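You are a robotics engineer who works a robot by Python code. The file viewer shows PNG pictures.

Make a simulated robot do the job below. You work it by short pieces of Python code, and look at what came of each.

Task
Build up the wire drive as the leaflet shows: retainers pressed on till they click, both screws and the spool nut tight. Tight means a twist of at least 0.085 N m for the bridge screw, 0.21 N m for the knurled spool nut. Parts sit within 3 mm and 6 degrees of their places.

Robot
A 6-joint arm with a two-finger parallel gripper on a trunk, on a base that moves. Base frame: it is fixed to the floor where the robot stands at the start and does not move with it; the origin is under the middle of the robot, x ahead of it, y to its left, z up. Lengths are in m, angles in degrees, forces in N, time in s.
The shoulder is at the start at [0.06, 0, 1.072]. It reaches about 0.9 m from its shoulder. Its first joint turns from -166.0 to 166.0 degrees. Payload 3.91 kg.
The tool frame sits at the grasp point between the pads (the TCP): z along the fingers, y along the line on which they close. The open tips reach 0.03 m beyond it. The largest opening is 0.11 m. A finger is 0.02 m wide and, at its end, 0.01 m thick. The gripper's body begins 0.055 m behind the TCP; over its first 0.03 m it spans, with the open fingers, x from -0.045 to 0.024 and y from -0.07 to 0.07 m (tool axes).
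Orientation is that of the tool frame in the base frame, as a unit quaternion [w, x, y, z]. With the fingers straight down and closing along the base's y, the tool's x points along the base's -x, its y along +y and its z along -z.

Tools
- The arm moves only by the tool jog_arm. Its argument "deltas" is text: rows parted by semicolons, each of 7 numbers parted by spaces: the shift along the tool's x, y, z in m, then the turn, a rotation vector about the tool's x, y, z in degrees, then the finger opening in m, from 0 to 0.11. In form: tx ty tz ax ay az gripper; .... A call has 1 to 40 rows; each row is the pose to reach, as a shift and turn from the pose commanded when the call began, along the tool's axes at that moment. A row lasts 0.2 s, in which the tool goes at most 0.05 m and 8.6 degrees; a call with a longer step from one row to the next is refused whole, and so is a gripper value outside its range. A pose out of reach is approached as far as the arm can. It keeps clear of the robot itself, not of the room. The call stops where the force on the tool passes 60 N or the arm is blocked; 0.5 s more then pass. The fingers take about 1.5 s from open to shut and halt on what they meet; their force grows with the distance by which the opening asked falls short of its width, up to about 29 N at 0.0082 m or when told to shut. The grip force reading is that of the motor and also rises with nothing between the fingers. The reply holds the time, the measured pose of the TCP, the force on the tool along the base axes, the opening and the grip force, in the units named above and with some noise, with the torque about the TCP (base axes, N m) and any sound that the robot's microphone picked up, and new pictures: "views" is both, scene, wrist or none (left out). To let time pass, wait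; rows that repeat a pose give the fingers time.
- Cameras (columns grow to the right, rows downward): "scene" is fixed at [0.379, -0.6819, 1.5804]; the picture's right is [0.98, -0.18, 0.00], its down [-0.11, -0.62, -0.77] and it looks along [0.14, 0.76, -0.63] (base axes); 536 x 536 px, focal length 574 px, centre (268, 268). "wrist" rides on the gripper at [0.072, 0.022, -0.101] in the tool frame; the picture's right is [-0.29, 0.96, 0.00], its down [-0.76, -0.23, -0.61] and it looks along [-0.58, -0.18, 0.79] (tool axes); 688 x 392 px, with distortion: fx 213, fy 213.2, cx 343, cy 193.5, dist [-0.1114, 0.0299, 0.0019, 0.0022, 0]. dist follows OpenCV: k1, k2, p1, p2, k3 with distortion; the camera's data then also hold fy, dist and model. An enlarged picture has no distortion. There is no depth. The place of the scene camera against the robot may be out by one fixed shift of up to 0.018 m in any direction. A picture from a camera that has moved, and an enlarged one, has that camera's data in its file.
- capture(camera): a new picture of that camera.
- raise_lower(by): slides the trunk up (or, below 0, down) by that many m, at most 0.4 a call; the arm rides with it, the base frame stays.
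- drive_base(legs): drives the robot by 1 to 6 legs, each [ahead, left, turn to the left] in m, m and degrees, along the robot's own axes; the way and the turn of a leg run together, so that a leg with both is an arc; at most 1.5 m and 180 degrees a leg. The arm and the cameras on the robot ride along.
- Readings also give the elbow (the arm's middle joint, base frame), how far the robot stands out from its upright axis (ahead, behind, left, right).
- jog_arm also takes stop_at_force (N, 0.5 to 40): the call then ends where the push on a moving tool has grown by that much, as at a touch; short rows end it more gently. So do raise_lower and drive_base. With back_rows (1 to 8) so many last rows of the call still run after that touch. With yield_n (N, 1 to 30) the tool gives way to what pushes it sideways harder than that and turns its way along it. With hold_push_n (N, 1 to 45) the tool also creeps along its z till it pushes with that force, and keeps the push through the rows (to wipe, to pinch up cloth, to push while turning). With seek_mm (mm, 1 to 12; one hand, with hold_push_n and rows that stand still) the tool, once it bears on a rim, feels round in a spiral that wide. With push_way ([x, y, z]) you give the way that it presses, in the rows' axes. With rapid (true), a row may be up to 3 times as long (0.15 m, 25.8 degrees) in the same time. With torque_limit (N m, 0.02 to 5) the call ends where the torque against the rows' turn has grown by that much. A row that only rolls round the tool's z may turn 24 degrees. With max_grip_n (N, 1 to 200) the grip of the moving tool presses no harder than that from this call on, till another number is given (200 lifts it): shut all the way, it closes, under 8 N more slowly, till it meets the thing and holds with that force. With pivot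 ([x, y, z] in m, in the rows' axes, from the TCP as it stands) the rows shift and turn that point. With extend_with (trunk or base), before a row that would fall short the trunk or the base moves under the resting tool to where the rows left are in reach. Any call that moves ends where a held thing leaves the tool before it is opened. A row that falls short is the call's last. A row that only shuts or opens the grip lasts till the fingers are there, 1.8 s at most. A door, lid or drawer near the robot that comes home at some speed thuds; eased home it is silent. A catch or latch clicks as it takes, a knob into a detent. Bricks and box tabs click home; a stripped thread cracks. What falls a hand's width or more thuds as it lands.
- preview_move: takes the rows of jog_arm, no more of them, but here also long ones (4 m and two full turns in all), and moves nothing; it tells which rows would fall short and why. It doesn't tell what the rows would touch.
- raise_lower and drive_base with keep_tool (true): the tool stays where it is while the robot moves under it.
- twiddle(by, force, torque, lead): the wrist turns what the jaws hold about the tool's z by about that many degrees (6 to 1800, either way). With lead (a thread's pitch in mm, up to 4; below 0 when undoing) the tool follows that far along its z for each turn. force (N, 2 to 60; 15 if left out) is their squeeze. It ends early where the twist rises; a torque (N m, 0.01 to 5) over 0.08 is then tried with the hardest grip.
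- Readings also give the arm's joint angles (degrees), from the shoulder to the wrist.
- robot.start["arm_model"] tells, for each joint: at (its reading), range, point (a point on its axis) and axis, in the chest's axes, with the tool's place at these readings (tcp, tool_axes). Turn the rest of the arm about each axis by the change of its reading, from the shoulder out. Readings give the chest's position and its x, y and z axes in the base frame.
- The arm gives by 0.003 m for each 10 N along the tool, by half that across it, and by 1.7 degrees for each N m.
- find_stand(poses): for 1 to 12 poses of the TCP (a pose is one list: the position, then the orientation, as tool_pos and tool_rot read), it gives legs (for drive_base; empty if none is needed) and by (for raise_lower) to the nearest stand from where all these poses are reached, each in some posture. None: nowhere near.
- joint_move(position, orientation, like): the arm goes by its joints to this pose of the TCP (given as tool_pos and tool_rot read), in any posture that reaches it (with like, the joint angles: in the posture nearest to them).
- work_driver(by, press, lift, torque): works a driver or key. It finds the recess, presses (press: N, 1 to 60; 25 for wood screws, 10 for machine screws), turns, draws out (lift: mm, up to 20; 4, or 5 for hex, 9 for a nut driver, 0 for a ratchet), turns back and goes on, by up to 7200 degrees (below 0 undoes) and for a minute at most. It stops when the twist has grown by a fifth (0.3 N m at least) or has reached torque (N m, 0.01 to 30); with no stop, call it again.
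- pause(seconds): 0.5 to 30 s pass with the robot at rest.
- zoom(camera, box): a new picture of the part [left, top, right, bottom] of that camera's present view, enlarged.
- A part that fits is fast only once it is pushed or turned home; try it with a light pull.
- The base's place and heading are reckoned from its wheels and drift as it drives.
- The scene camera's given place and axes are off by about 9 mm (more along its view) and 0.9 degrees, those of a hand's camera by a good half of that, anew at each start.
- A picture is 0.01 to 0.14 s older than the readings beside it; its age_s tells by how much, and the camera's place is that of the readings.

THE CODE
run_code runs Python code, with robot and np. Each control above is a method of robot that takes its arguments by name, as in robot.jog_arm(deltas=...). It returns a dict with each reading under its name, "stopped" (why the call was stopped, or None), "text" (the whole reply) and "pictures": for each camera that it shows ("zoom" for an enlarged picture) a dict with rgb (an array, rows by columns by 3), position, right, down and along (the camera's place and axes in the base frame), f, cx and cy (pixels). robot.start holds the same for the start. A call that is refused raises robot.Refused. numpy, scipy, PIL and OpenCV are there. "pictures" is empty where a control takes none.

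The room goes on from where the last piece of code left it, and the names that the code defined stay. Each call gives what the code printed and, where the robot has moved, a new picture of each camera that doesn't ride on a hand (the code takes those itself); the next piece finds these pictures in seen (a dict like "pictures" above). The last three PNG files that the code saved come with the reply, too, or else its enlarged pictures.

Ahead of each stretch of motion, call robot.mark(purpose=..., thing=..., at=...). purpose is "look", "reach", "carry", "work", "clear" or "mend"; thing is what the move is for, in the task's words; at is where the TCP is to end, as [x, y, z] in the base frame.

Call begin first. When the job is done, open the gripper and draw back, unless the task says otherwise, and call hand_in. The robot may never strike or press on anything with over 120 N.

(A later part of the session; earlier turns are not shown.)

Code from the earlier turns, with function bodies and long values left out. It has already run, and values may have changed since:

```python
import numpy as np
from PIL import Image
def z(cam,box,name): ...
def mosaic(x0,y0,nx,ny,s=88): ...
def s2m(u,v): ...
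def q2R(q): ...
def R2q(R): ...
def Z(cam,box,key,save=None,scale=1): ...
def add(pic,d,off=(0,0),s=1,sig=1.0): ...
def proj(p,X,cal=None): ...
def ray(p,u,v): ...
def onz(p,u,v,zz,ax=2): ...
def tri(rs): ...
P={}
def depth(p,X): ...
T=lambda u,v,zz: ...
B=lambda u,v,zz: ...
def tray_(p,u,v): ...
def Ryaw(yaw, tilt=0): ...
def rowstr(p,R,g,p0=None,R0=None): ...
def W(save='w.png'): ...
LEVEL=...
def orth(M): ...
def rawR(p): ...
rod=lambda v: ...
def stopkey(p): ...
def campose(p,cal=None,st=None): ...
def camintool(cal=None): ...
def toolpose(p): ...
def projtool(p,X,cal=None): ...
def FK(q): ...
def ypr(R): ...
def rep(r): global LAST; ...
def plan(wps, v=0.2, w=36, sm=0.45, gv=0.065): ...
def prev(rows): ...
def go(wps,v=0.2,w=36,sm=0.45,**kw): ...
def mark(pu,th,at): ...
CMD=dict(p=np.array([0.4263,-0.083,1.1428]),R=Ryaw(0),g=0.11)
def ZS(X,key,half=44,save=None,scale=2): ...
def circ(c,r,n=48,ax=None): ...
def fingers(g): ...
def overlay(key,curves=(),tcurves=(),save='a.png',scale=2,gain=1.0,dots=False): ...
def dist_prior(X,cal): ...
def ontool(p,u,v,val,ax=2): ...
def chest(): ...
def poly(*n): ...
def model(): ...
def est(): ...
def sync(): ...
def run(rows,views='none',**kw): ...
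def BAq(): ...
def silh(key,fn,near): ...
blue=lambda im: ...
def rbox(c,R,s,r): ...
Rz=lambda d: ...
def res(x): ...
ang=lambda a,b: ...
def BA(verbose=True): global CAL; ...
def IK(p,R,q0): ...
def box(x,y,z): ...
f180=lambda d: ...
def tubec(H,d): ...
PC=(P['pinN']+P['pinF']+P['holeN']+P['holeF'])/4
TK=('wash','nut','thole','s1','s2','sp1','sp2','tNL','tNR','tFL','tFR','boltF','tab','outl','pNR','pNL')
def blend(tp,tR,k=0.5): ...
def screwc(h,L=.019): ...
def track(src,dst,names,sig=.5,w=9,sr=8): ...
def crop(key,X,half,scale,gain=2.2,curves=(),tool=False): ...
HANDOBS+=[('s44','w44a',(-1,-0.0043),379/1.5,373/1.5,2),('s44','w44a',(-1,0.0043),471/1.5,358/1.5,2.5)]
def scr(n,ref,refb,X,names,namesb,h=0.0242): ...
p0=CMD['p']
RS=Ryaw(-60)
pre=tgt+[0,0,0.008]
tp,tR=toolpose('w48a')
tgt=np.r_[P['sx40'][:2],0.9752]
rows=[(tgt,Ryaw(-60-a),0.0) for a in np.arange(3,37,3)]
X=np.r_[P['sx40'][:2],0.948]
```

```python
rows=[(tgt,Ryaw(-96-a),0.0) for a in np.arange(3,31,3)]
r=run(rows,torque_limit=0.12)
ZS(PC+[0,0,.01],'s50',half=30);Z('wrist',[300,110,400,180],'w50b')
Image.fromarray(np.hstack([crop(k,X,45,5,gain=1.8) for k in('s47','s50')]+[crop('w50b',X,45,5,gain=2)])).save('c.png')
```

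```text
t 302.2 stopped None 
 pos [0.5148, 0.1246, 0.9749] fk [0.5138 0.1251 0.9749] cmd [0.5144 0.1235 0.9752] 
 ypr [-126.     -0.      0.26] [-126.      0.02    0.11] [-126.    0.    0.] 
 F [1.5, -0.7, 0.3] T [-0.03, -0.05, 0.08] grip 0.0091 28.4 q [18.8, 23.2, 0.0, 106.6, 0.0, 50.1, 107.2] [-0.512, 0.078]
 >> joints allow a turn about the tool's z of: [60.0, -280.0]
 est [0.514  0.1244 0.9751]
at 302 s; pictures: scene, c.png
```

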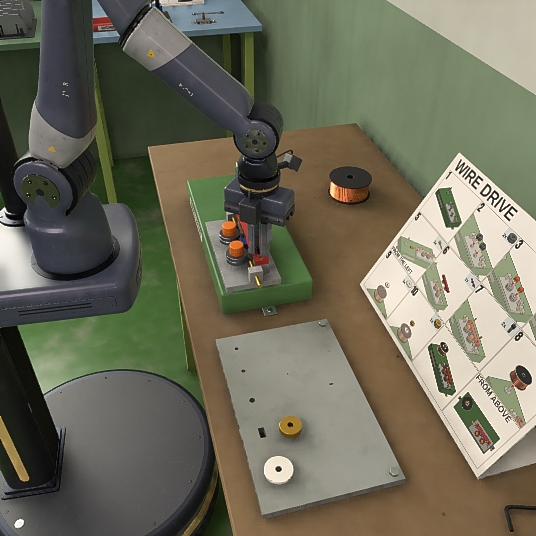

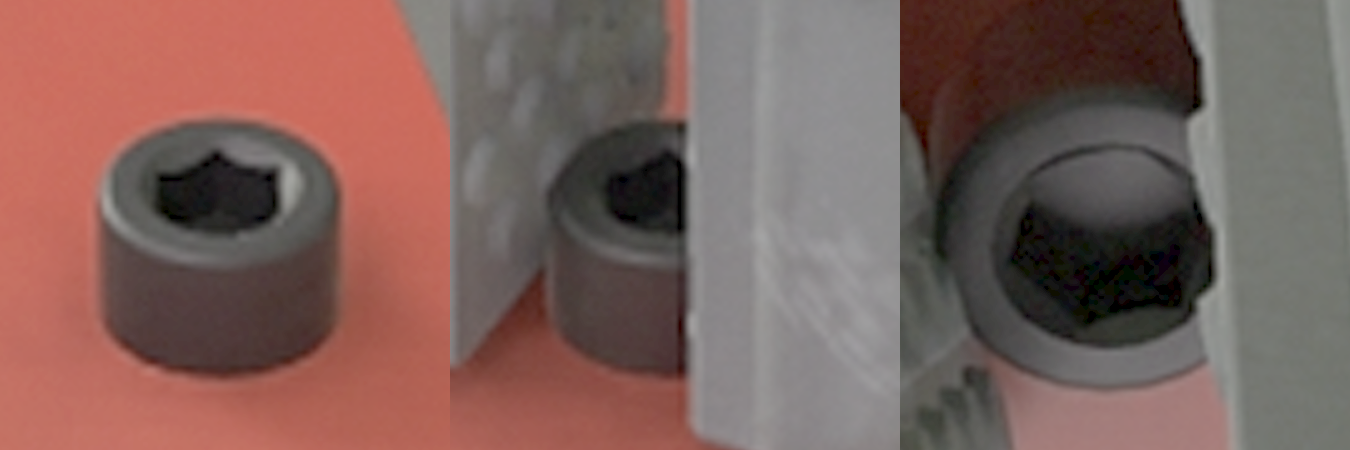

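```python
p0=CMD['p']
mark('clear','bridge screw',p0)
run([(p0,CMD['R'],0.02)])
print(P['spool'],P['spin'],P['sp3'])
pre=P['spool']+[0,0,0.03+0.010]
RSP=Ryaw(-95)
rows=plan([(p0+[0,0,0.012],None,None,0.05),(p0+[0,0,0.03],None,0.028,0.12),(pre+[0,0,0.055],RSP,0.11),(pre,None,None,0.08)],v=0.22)
prev(rows)
mark('reach','spool',pre)
r=run(rows)
p=Z('wrist',[170,30,500,240],'w51a');print(toolpose(p)[0])
overlay('w51a',[circ(P['spool'],.05,96),circ(P['spool'],.0085)],fingers(0.11),save='a.png',gain=1.4)
ZS(P['spool'],'s51',half=36);overlay('s51',[circ(P['spool'],.05,96),circ(np.r_[P['spool'][:2],.8505],.05,96)],save='b.png',scale=2,gain=1.3);
```

```text
t 302.7 stopped None 
 pos [0.5123, 0.1253, 0.9727] fk [0.5135 0.1249 0.9751] cmd [0.5144 0.1235 0.9752] 
 ypr [-126.      0.05    0.15] [-125.94   -0.02    0.23] [-126.    0.    0.] 
 F [0.2, 0.4, 0.3] T [-0.02, -0.02, 0.01] grip 0.02 0.1 q [18.8, 23.1, 0.0, 106.7, -0.1, 50.0, 107.2] [-0.512, 0.078]
 >> mean force: [0.75, -0.32, 0.61] | joints allow a turn about the tool's z of: [60.0, -280.0]
 est [0.5129 0.1246 0.9744]
[0.7836 0.4337 0.895 ] [0.5205 0.4282 0.9629] [ 0.5309 -0.4448  0.85  ]
17 rows: every row is in reach
t 307.1 stopped None 
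 pos [0.7849, 0.4352, 0.9356] fk [0.7838 0.4349 0.9362] cmd [0.7836 0.4337 0.935 ] 
 ypr [-95.27   0.01   0.16] [-95.18  -0.03   0.23] [-95.   0.   0.] 
 F [0.0, 0.7, 0.0] T [-0.02, 0.02, -0.01] grip 0.1098 0.0 q [-17.9, 65.1, 0.0, 39.0, -0.1, 75.7, 113.1] [-0.512, 0.078]
 >> joints allow a turn about the tool's z of: [60.0, -280.0]
 est [0.784  0.4345 0.9362]
[0.784  0.4346 0.9354]
at 307 s; pictures: scene, a.png, b.png
```

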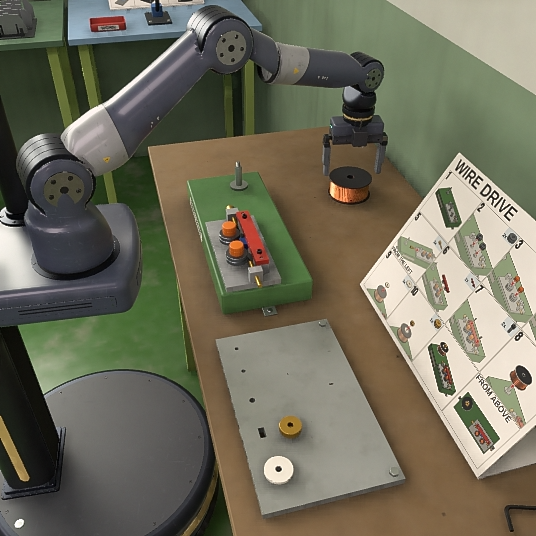

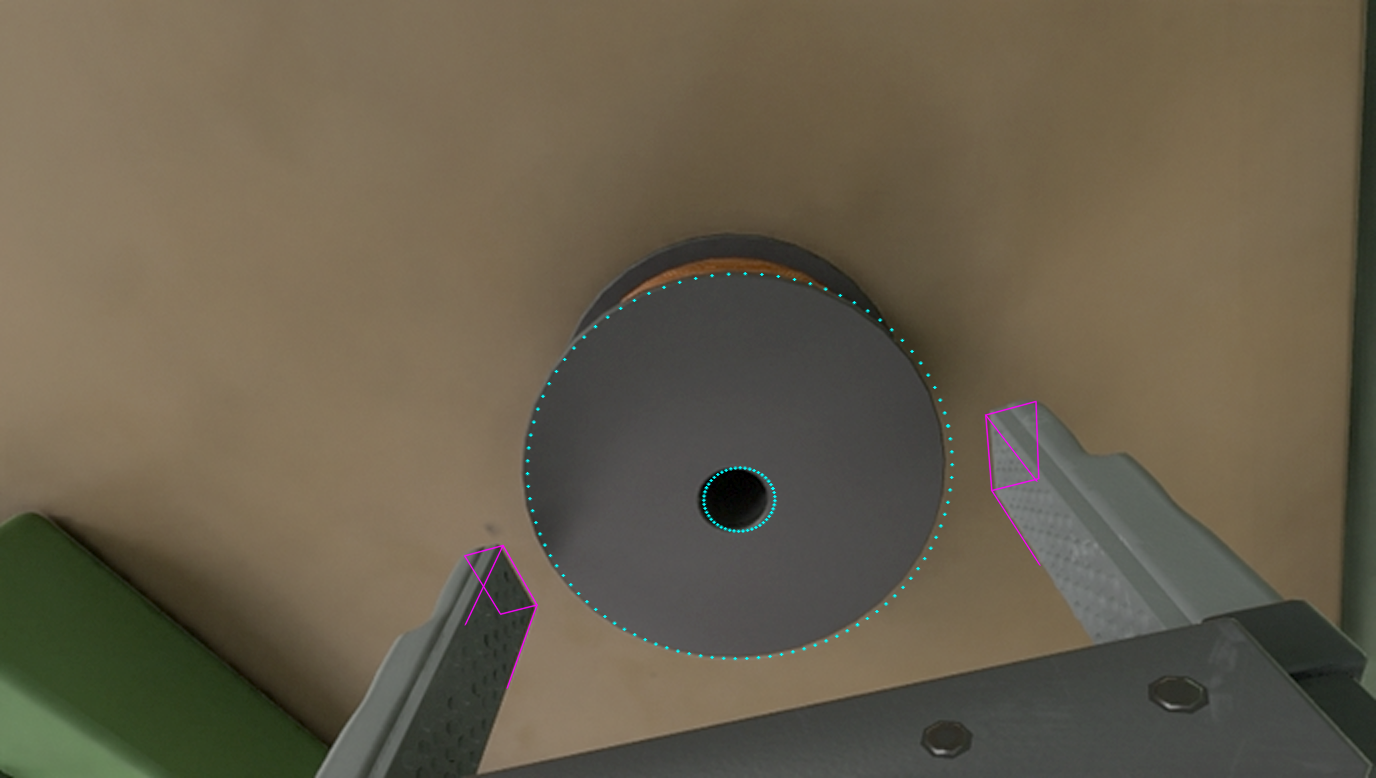

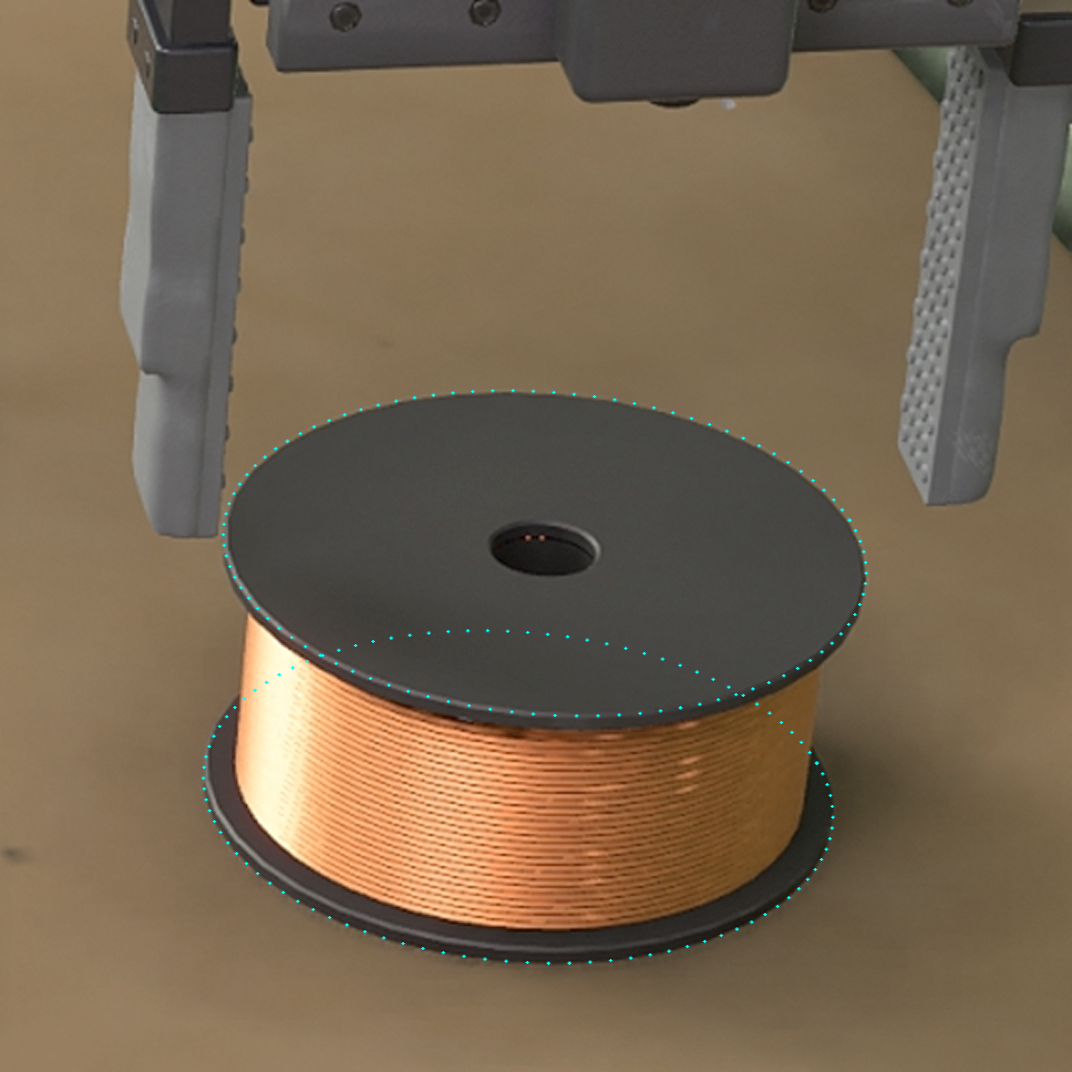

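```python
add('w51a',dict(spool=(734,499)),s=2,sig=.6);add('s51',dict(spool=(545,548)),s=2,sig=1)
HANDOBS+=[('s51','w51a',(-1,-0.0549),217/2,537/2,1.5),('s51','w51a',(-1,0.0549),926/2,506/2,1.5)]
BAq();tp,tR=toolpose('w51a');print(tp,ypr(tR),P['spool'])
CMD['p']=CMD['p']+0.7*(tp-CMD['p'])
tgt=P['spool']+[0,0,-0.045+0.002+0.03]
mark('reach','spool',tgt)
r=run(plan([(tgt+[0,0,0.046],RSP,None,0.025),(tgt+[0,0,0.008],None,None,0.06),(tgt,None,None,0.025)],sm=0.3)+[(tgt,RSP,0.0)])
p=Z('wrist',[170,30,500,240],'w52a');tp,tR=toolpose(p);print(tp)
hsp=np.array([0,0,tp[2]-P['spool'][2]])
overlay('w52a',[],[circ(hsp,.05,96),circ(hsp,.0085),circ(hsp+[0,0,.045],.05,96)],save='a.png',gain=1.4,scale=1.5)
if not r['stopped'] and r['grip_width']>0.09:
    mark('carry','spool',P['spin']+[0,0,0.04])
    r=go([(tgt+[0,0,0.015],None,None)],v=0.04)
    p=Z('wrist',[170,30,500,240],'w53a')
    overlay('w53a',[],[circ(hsp,.05,96),circ(hsp,.0085),circ(hsp+[0,0,.045],.05,96)],save='b.png',gain=1.4,scale=1.5)
    ZS(P['spool'],'s53',half=36,save='c.png',scale=1.5)
```

```text
cal [ -2.15   4.81   2.58   1.56   7.56   0.07  -4.22   1.98 -10.35   5.95   1.13  -3.9    0.49   0.25   0.83]   252.75412663570916 1510
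[0.7849 0.4342 0.9352] [-95.24  -0.17   0.14] [0.7836 0.434  0.8949]
t 310.1 stopped None 
 pos [0.7831, 0.4324, 0.8824] fk [0.7826 0.433  0.883 ] cmd [0.7836 0.434  0.8819] 
 ypr [-95.27  -0.16   0.01] [-95.13  -0.19   0.08] [-95.   0.   0.] 
 F [2.2, -1.1, 0.6] T [0.27, 0.44, -0.08] grip 0.0996 29.0 q [-17.8, 69.0, 0.0, 40.8, -0.2, 70.2, 113.0] [-0.512, 0.078]
 >> joints allow a turn about the tool's z of: [60.0, -280.0]
 est [0.7826 0.4323 0.883 ]
[0.7844 0.4325 0.8823]
t 311.4 stopped None 
 pos [0.7826, 0.433, 0.8971] fk [0.7807 0.4335 0.8997] cmd [0.7836 0.434  0.8969] 
 ypr [-95.27  -0.32   0.01] [-95.24  -0.19   0.08] [-95.   0.   0.] 
 F [0.0, -0.4, -10.9] T [-0.05, 0.01, -0.01] grip 0.0996 29.2 q [-17.9, 67.3, 0.0, 41.2, -0.2, 71.5, 113.2] [-0.512, 0.078]
 >> joints allow a turn about the tool's z of: [60.0, -280.0]
 est [0.7812 0.4328 0.899 ]
at 311 s; pictures: scene, a.png, b.png, c.png
```

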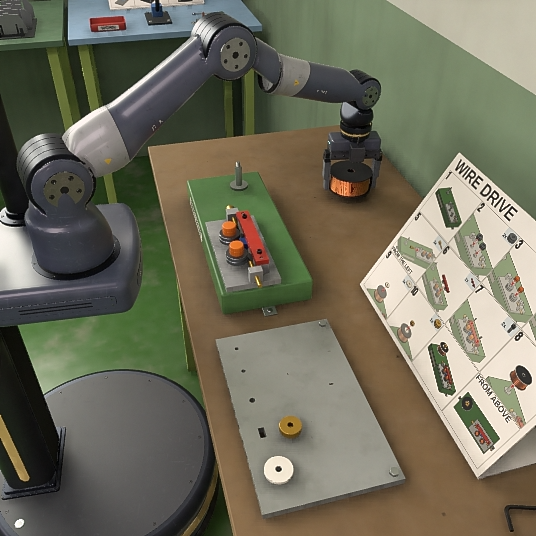

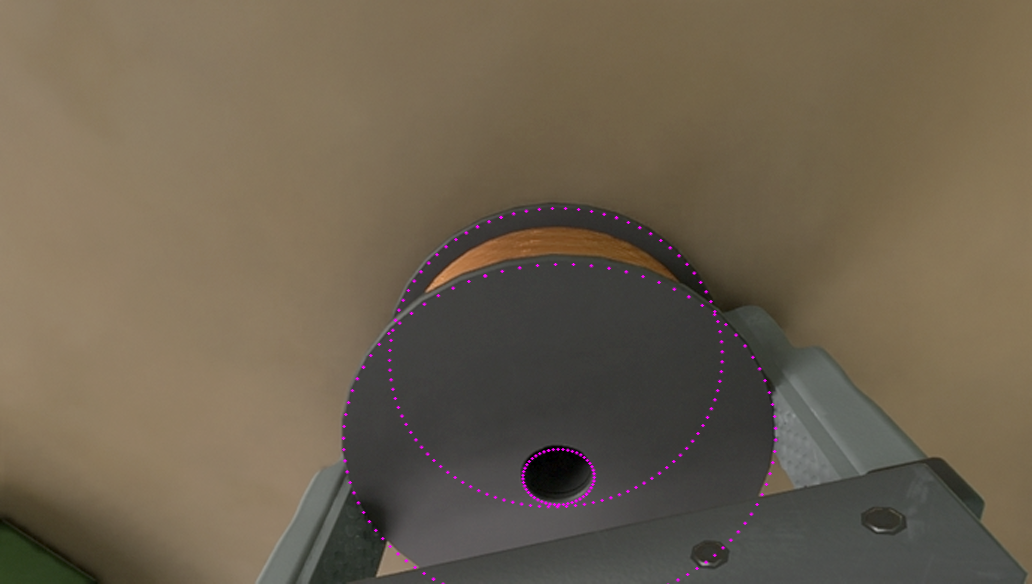

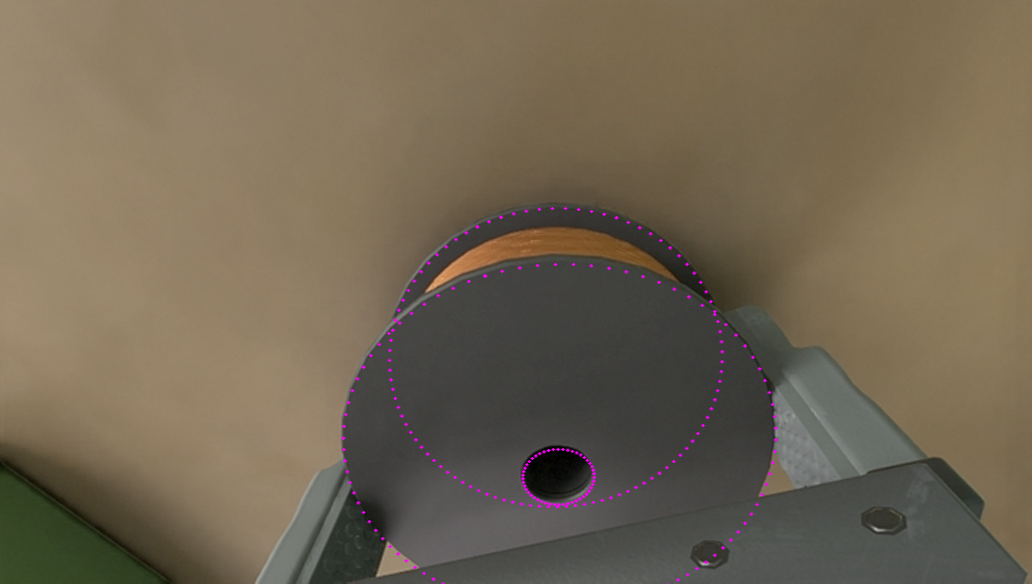

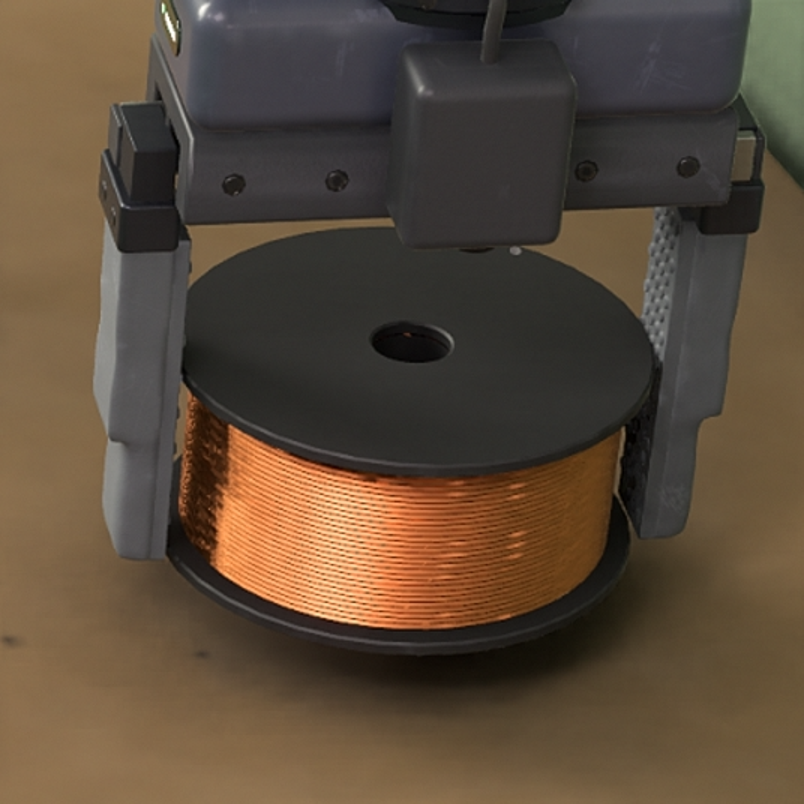

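```python
hsp=ontool('w53a',557.5/1.5,475.5/1.5,-0.0126);print(hsp)
pre=P['spin']-RSP@(hsp+[0,0,0.045])+[0,0,0.005]
p0=CMD['p']
mark('carry','spool',pre)
r=go([(p0+[-0.01,0,0.03],None,None,0.07),([0.63,pre[1],pre[2]+0.008],None,None),(pre+[0,0,0.008],None,None,0.08),(pre,None,None,0.02)],v=0.1,sm=0.6)
p=Z('wrist',[170,30,500,240],'w54a');tp,tR=toolpose(p);print(tp)
overlay('w54a',[[P[k]] for k in('pFL','pFR','iFL','iFR','iNL','iNR','pinF','pinN')],[circ(hsp,.05,96),circ(hsp,.0085),circ(hsp+[0,0,.045],.05,96)],save='a.png',gain=1.4,scale=2)
ZS(P['spin'],'s54',half=36);overlay('s54',[tp+c@tR.T for c in(circ(hsp,.05,96),circ(hsp,.0085),circ(hsp+[0,0,.045],.05,96))]+[circ(np.r_[P['spin'][:2],.908],.02),circ(np.r_[P['spin'][:2],.908],.008)],save='b.png',scale=2,gain=1.3);
```

```text
[ 0.0008 -0.     -0.0126]
t 316.5 stopped None 
 pos [0.5204, 0.4273, 0.9998] fk [0.5184 0.4276 1.    ] cmd [0.5203 0.4273 1.0003] 
 ypr [-95.27  -0.33  -0.15] [-95.19  -0.27  -0.06] [-95.   0.   0.] 
 F [0.3, -0.2, -11.7] T [-0.03, -0.01, 0.0] grip 0.0996 28.8 q [-29.0, 24.8, 0.0, 98.5, -0.2, 56.9, 124.3] [-0.512, 0.078]
 >> joints allow a turn about the tool's z of: [40.0, -290.0]
 est [0.5189 0.427  1.0001]
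[0.5195 0.4281 0.9993]
at 316 s; pictures: scene, a.png, b.png
```

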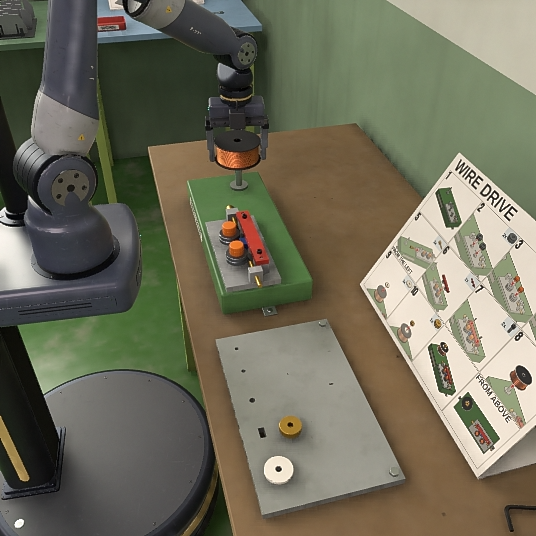

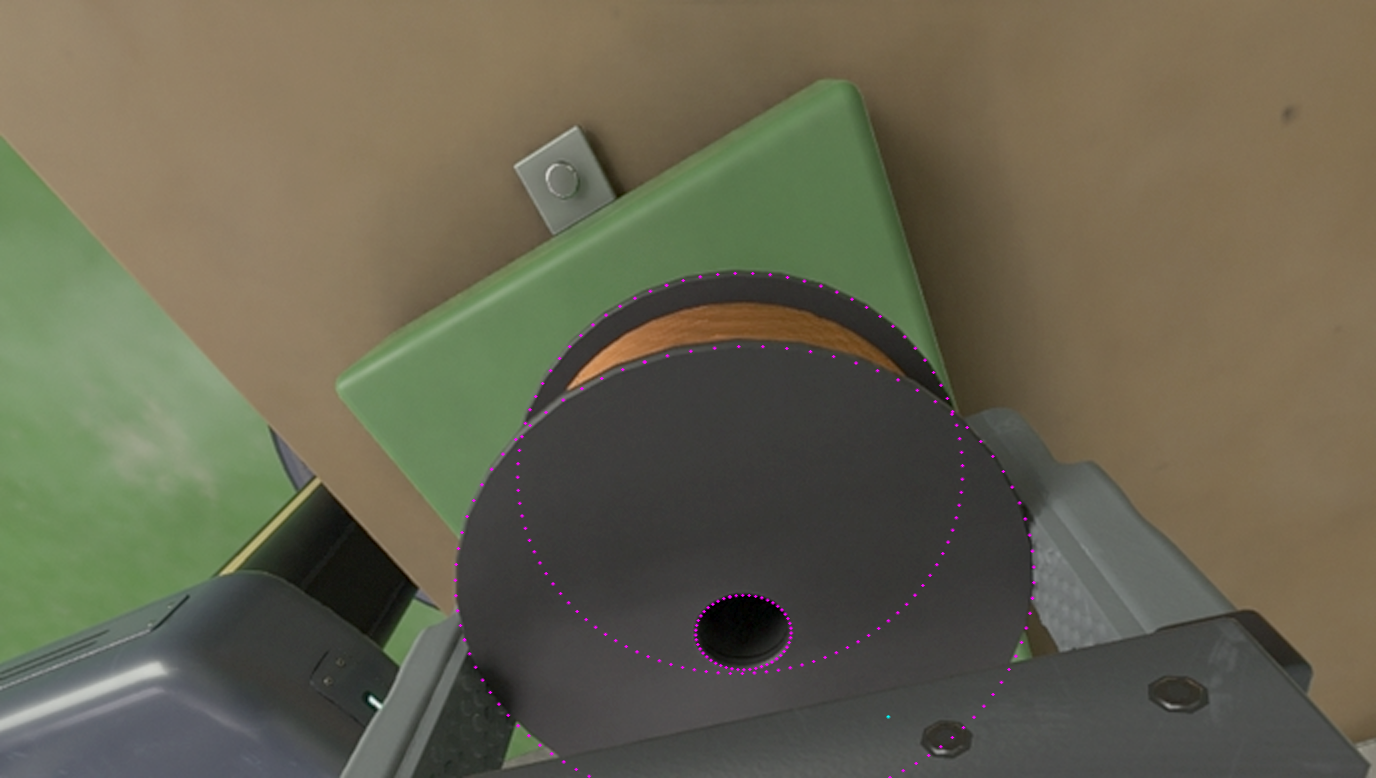

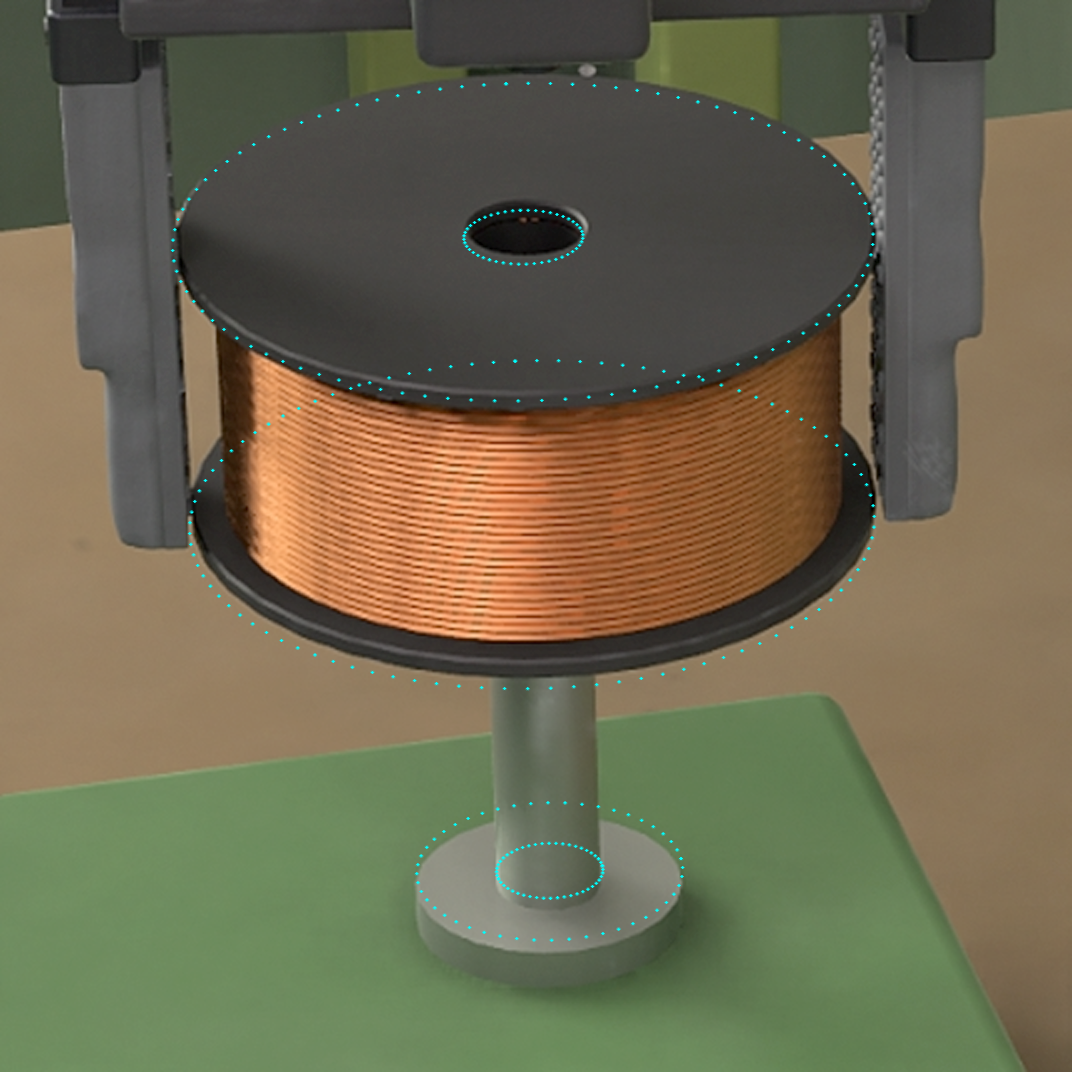

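```python
add('w54a',dict(sp54=(744,634),tabF=(561,180)),s=2,sig=.6);add('s54',dict(sp54=(528,229)),s=2,sig=1)
LEVEL.append(['tab','tabF'])
HANDOBS+=[('s54','w54a',(-1,-0.0498),189/2,547/2,1.5),('s54','w54a',(-1,0.0498),886/2,521/2,1.5)]
add('w7b',dict(collar=(802,539)),s=2,sig=1);add('s54',dict(collar=(550,881)),s=2,sig=1)
BAq();tp,tR=toolpose('w54a');print(tp,ypr(tR),P['sp54'],P['spin'],P['collar'],P['tabF'])
bot=P['sp54']+tR@[0,0,.045];e=(bot-P['spin'])*[1,1,0];print(bot,e)
a=CMD['p']-0.7*e-[0,0,0.004]
mark('carry','spool',np.r_[a[:2],0.939])
r=go([(a,None,None,0.012),(a-[0,0,0.02],None,None,0.016),(np.r_[a[:2],0.943],None,None,0.024),(np.r_[a[:2],0.933],None,None,0.01)],sm=0.3,stop_at_force=9)
p=Z('wrist',[170,30,500,240],'w55a');tp,tR=toolpose(p);print(tp)
overlay('w55a',[[P['spin']],[P['tabF']]],[circ(hsp,.05,96),circ(hsp,.0085)],save='a.png',gain=1.4,scale=1.5)
ZS(P['spin'],'s55',half=36,save='b.png',scale=1.5);
```

```text
cal [ -2.07   4.44   2.53   1.17   7.46  -0.06  -4.24   1.97 -10.33   5.93   1.27  -4.     0.49   0.24   0.82]   258.201242031679 1541
[0.5199 0.4284 0.9998] [-95.22  -0.41  -0.01] [0.5202 0.4294 1.0127] [0.5204 0.4283 0.9629] [0.5202 0.4286 0.9052] [0.4899 0.4981 0.8564]
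[0.5202 0.429  0.9677] [-0.0002  0.0008  0.    ]
t 320.9 stopped stopped in row 20: the force on the tool changed by as much as was asked; the commanded pose now lies on the row's line, as far along as the tool got 
 pos [0.5192, 0.4273, 0.9404] fk [0.5186 0.4271 0.9407] cmd [0.5205 0.4268 0.933 ] 
 ypr [-95.35  -0.24   0.09] [-95.16  -0.14   0.09] [-95.   0.   0.] 
 F [1.1, -3.9, -11.0] T [-0.11, 0.0, -0.01] grip 0.0996 29.4 q [-28.9, 31.5, 0.0, 101.7, -0.2, 46.8, 124.2] [-0.512, 0.078]
 >> joints allow a turn about the tool's z of: [40.0, -290.0] | stopped in row 20: the force on the tool changed by as much as was asked; the commanded pose now lies on the row's line, as far along as the tool got
 est [0.5186 0.4266 0.9408]
sync [0.5186 0.4266 0.9408] [-95.24  -0.18   0.09]
[0.5194 0.4277 0.9394]
at 321 s; pictures: scene, a.png, b.png
```

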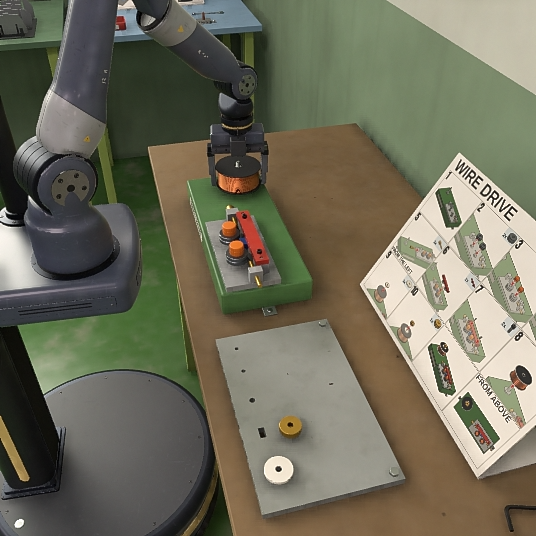

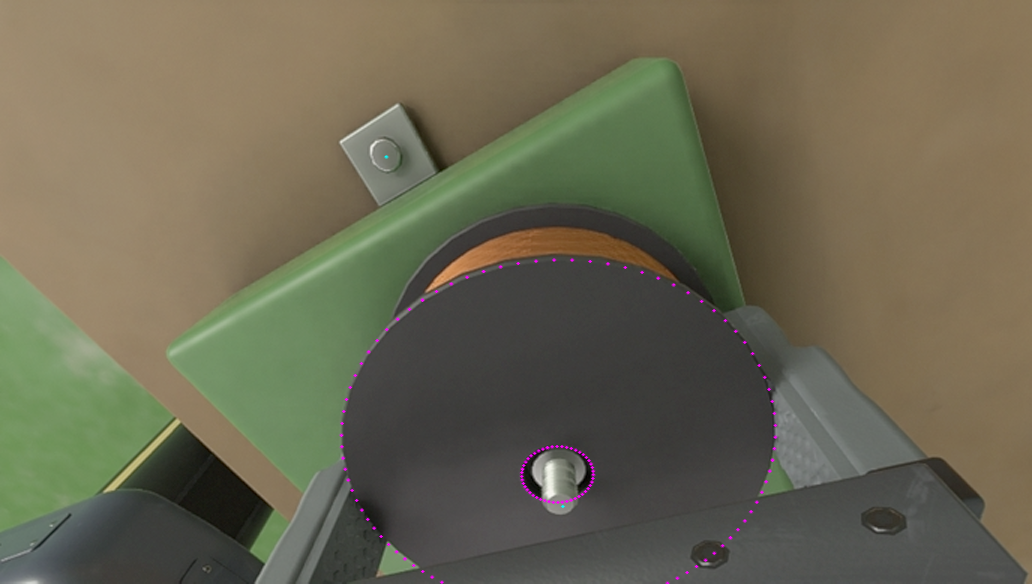

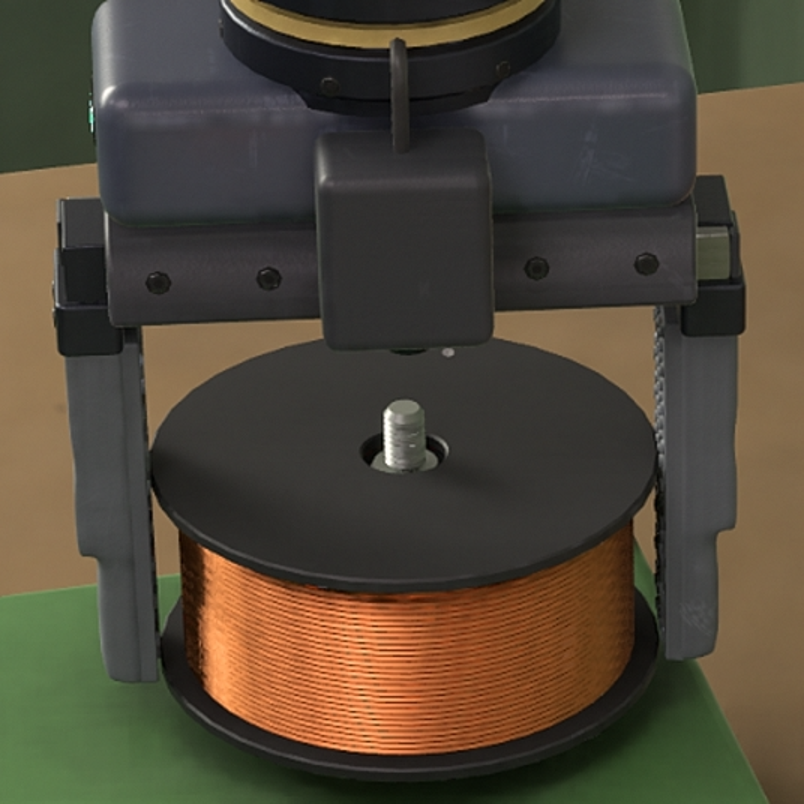

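```python
CMD['p']=np.array([0.5197,0.4273,0.9404]);CMD['R']=RSP
a=CMD['p']+[0,-0.0003,-0.0042]
r=go([(a,None,None,0.01)],sm=0.2)
Z('wrist',[300,150,420,230],'w56b');overlay('w56b',[[P['spin']]],save='a.png',gain=1.4,scale=1.5)
ZS(P['spin'],'s56',half=36,save='b.png',scale=1.5);
```

```text
t 321.8 stopped None 
 pos [0.519, 0.4262, 0.9369] fk [0.5191 0.4265 0.938 ] cmd [0.5197 0.427  0.9362] 
 ypr [-95.27  -0.25  -0.07] [-95.26  -0.19   0.01] [-95.   0.   0.] 
 F [-0.1, -4.4, -3.7] T [-0.31, 0.07, -0.01] grip 0.0996 28.7 q [-28.8, 31.9, 0.0, 101.7, -0.2, 46.5, 124.2] [-0.512, 0.078]
 >> joints allow a turn about the tool's z of: [40.0, -290.0]
 est [0.5189 0.4259 0.9378]
at 322 s; pictures: scene, a.png, b.png
```

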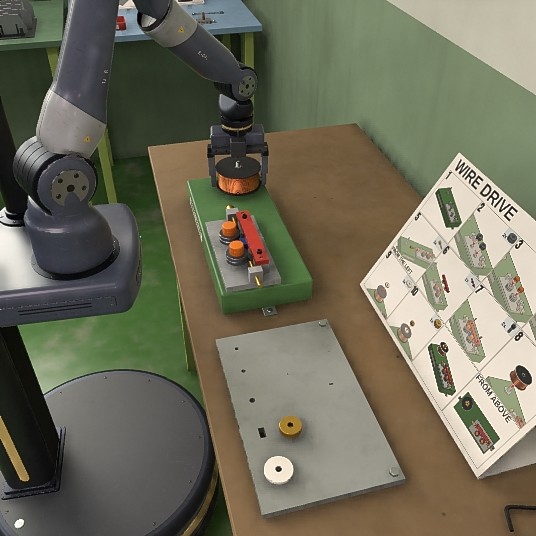

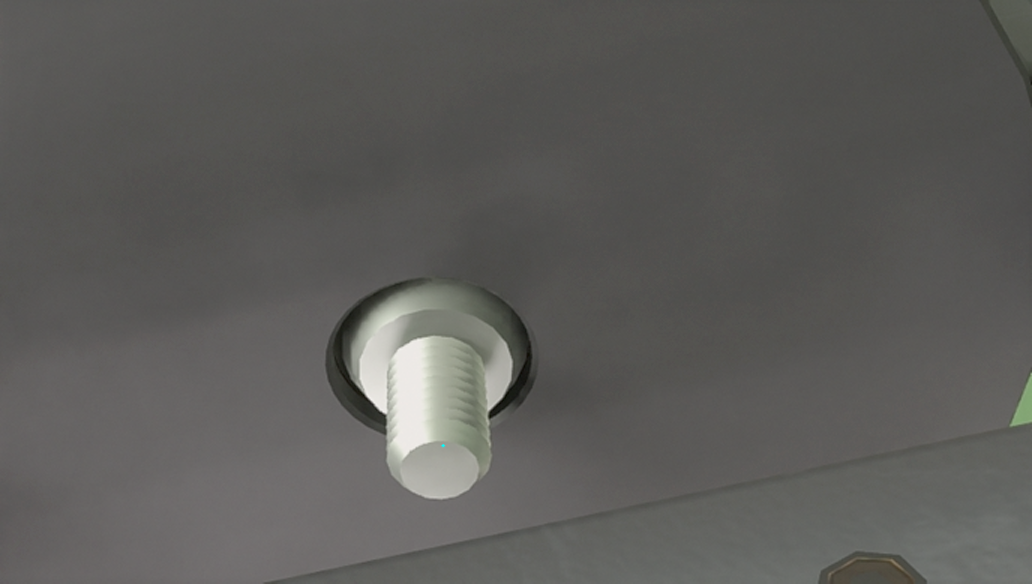

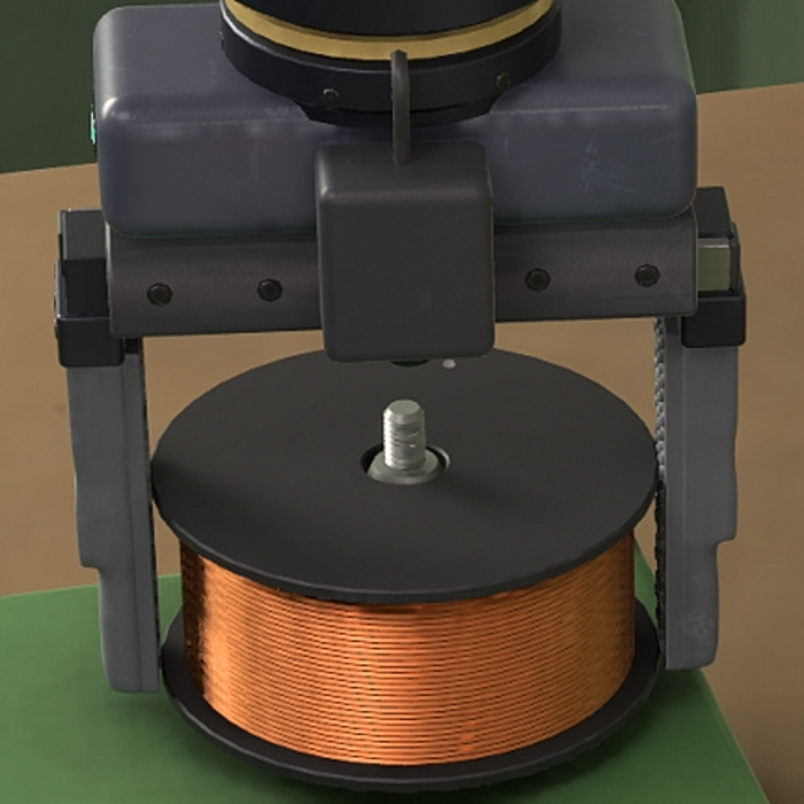

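```python
add('w55a',dict(tabF=(386,155),spin=(560,502)),s=1.5,sig=.8)
add('w56b',dict(spin=(440,470)),s=1.5,sig=1);add('s56',dict(spin=(403,407)),s=1.5,sig=1)
Z('wrist',[170,30,500,240],'w56a');track('w55a','w56a',['tabF'])
HANDOBS+=[('s56','w56a',(-1,-0.0498),161/1.5,691/1.5,1.5),('s56','w56a',(-1,0.0498),666/1.5,670/1.5,1.5),('s55','w55a',(-1,-0.0498),159/1.5,682/1.5,1.5),('s55','w55a',(-1,0.0498),666/1.5,660/1.5,1.5)]
BAq();print(P['spin'],P['collar'],toolpose('w56a')[0],P['wash'],P['nut'])
p0=CMD['p']+[0,0,0.001]
mark('clear','spool',p0+[0,0,0.07])
run([(p0,RSP,0.11)])
CMD['p']=(CMD['p']+est()[0])/2;p0=CMD['p']
RW=Ryaw(-75)
tgt=P['wash']+[0,0,0.026];pre=tgt+[0,0,0.012]
rows=plan([(np.r_[p0[:2],1.0],None,None,0.09),(np.r_[p0[:2],1.015],None,None,0.1),(pre+[0,0.06,0.09],RW,0.05),(pre+[0,0,0.03],None,None,0.16),(pre,None,None,0.06)],v=0.23)
prev(rows)
mark('reach','washer',pre)
r=run(rows)
p=Z('wrist',[170,10,500,220],'w57a');print(toolpose(p)[0])
overlay('w57a',[[P[k]] for k in TK]+[circ(P['wash'],.02)],fingers(0.05),save='a.png',gain=1.1)
ZS(P['wash'],'s57',half=30,save='b.png',scale=1.5);
```

```text
{'tabF': ([0.5, 3.5], 0.97)}
cal [ -1.87   4.31   2.48   1.04   7.24  -0.12  -4.27   1.96 -10.33   5.92   1.43  -4.12   0.5    0.23   0.81]   263.82720872193624 1571
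[0.5201 0.428  0.963 ] [0.5201 0.4287 0.9051] [0.5197 0.4272 0.938 ] [ 0.4729 -0.2633  0.8747] [ 0.5033 -0.1989  0.8778]
t 323.0 stopped None 
 pos [0.52, 0.4277, 0.9376] fk [0.5196 0.4276 0.9377] cmd [0.5197 0.427  0.9372] 
 ypr [-95.27  -0.25  -0.07] [-95.16  -0.14   0.09] [-95.   0.   0.] 
 F [-0.2, 0.4, -0.4] T [-0.01, 0.03, 0.02] grip 0.11 0.1 q [-28.9, 32.0, 0.0, 101.6, -0.2, 46.4, 124.2] [-0.512, 0.078]
 >> joints allow a turn about the tool's z of: [40.0, -290.0]
 est [0.5195 0.4271 0.9379]
26 rows: every row is in reach
t 329.0 stopped None 
 pos [0.4714, -0.2641, 0.9117] fk [ 0.4713 -0.2621  0.9123] cmd [ 0.4729 -0.2633  0.9127] 
 ypr [-75.46  -0.09   0.07] [-75.34  -0.18   0.14] [-75.   0.   0.] 
 F [0.4, -0.3, 0.2] T [0.0, 0.0, -0.02] grip 0.0492 0.1 q [59.7, 57.7, 0.0, 58.3, 0.1, 63.8, 15.6] [-0.512, 0.078]
 >> joints allow a turn about the tool's z of: [150.0, -180.0]
 est [ 0.4711 -0.2633  0.9123]
[ 0.4705 -0.2634  0.9118]
at 329 s; pictures: scene, a.png, b.png
```

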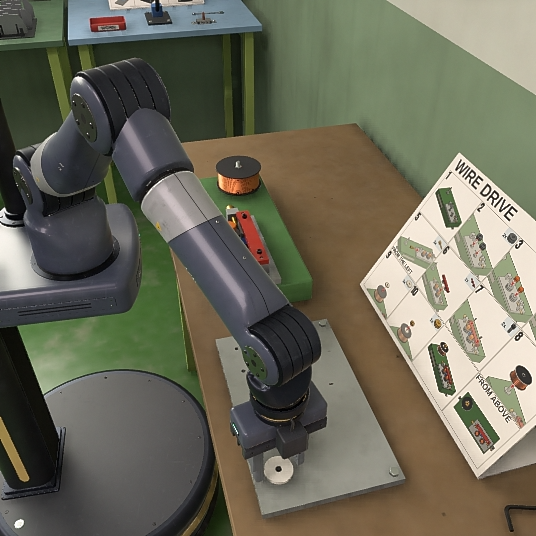

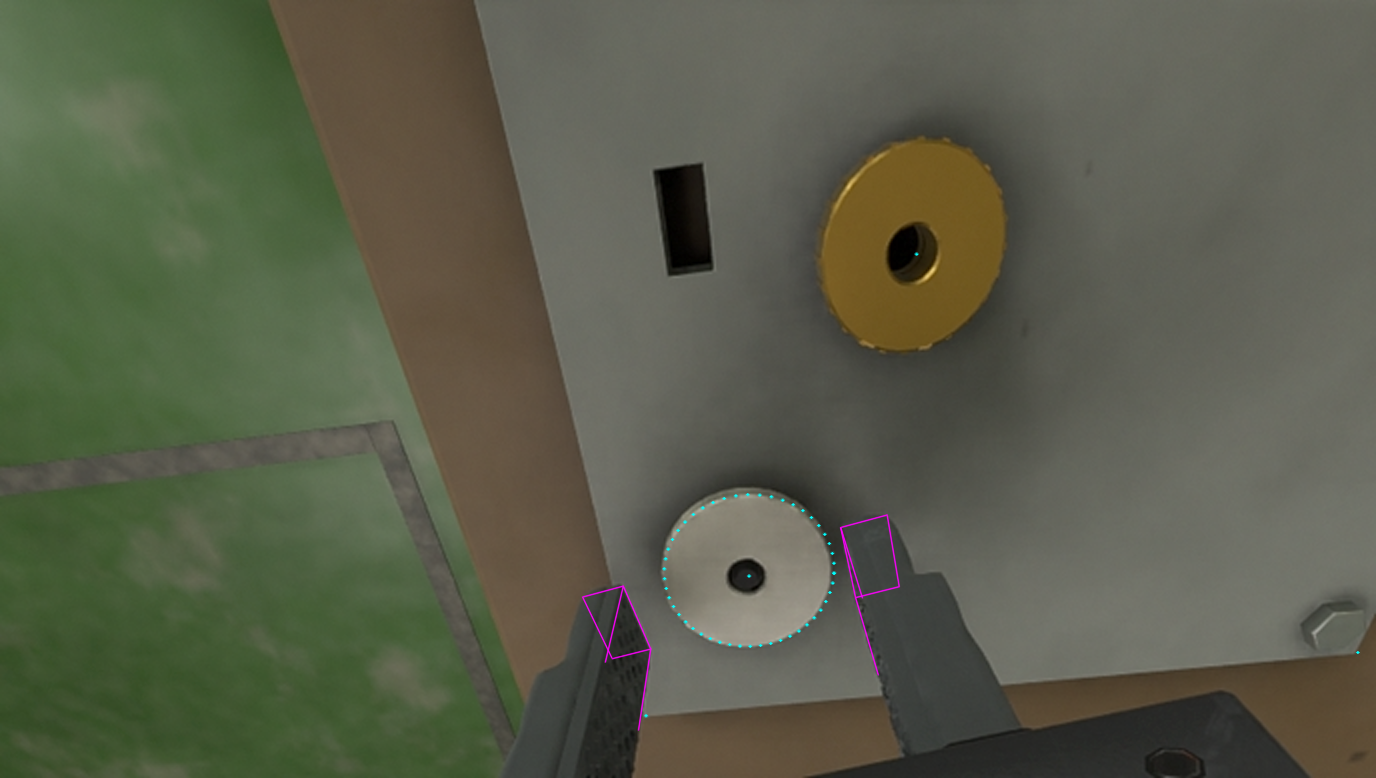

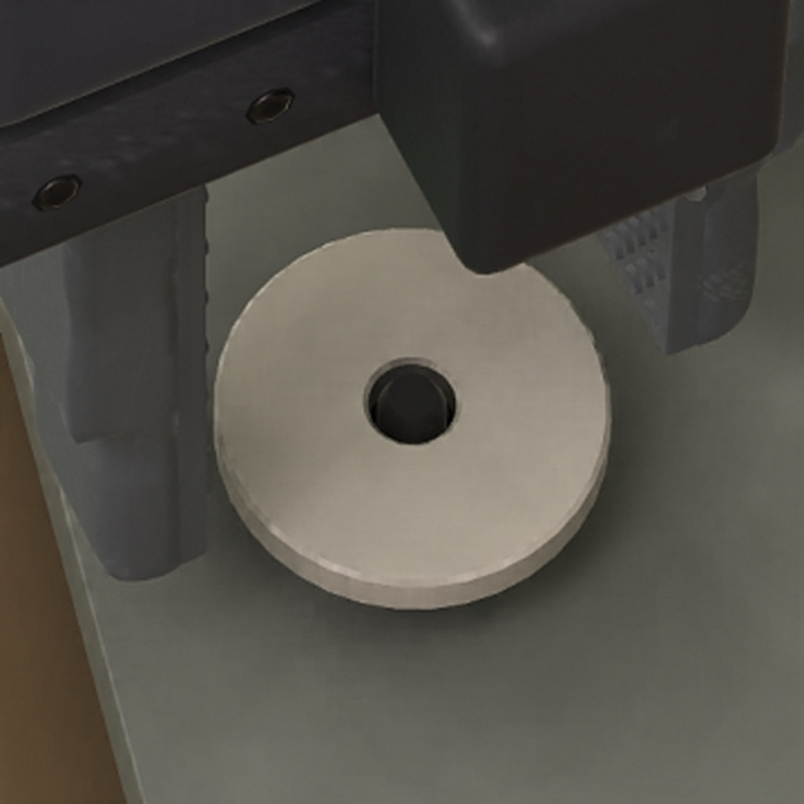

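```python
add('w57a',dict(wash=(746,576),nut=(913,254),tNR=(1355,653),boltN=(1335,631)),s=2,sig=.5)
add('s57',dict(wash=(412,401)),s=1.5,sig=1)
HANDOBS+=[('s57','w57a',(-1,-0.0246),205/1.5,553/1.5,1.5),('s57','w57a',(-1,0.0246),666/1.5,355/1.5,1.5)]
BAq();tp,tR=toolpose('w57a');print(tp,ypr(tR),CMD['p'],P['wash'])
CMD['p']=CMD['p']+0.7*(tp-CMD['p'])
tgt=P['wash']+[0,0,0.025]
mark('reach','washer',tgt)
r=run(plan([(tgt,RW,0.046)],v=0.025,sm=0.3)+[(tgt,RW,0.0)])
p=Z('wrist',[170,10,500,220],'w58a');track('w57a','w58a',['nut'],w=18);track('w57a','w58a',['wash'],w=14)
BAq();tp,tR=toolpose('w58a');hw=tR.T@(P['wash']-tp);print(tp,hw)
Z('wrist',[280,110,420,200],'w58b');overlay('w58b',[],[circ(hw,.02),circ(hw,.0047)],save='b.png',gain=1.2,scale=1.5)
ZS(P['wash'],'s58',half=30,save='c.png',scale=1);
```

```text
cal [ -1.9    4.51   2.7    1.2    7.23   0.06  -4.26   1.92 -10.37   5.96   1.49  -4.03   0.52   0.3    0.82]   270.5899790213321 1591
[ 0.4711 -0.2635  0.9114] [-75.39  -0.12   0.18] [ 0.4729 -0.2633  0.9127] [ 0.4728 -0.2632  0.8748]
t 330.9 stopped None 
 pos [0.4721, -0.2628, 0.8999] fk [ 0.4722 -0.2616  0.9012] cmd [ 0.4728 -0.2632  0.8998] 
 ypr [-75.05   0.14   0.18] [-75.05   0.01   0.09] [-75.   0.   0.] 
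 F [0.6, 0.7, 0.0] T [-0.01, 0.01, 0.0] grip 0.0382 28.9 q [59.6, 58.8, 0.0, 58.3, 0.1, 62.9, 15.4] [-0.512, 0.078]
 >> joints allow a turn about the tool's z of: [150.0, -180.0]
 est [ 0.472  -0.2625  0.9009]
{'nut': ([0.75, 0.25], 0.98)}
{'wash': ([0.5, 0.25], 0.99)}
cal [ -1.85   4.5    2.69   1.19   7.19   0.03  -4.27   1.92 -10.36   5.96   1.52  -4.07   0.52   0.31   0.82]   270.6642908940708 1601
[ 0.4726 -0.2632  0.9   ] [-0.0001  0.0002  0.0252]
at 331 s; pictures: scene, b.png, c.png
```

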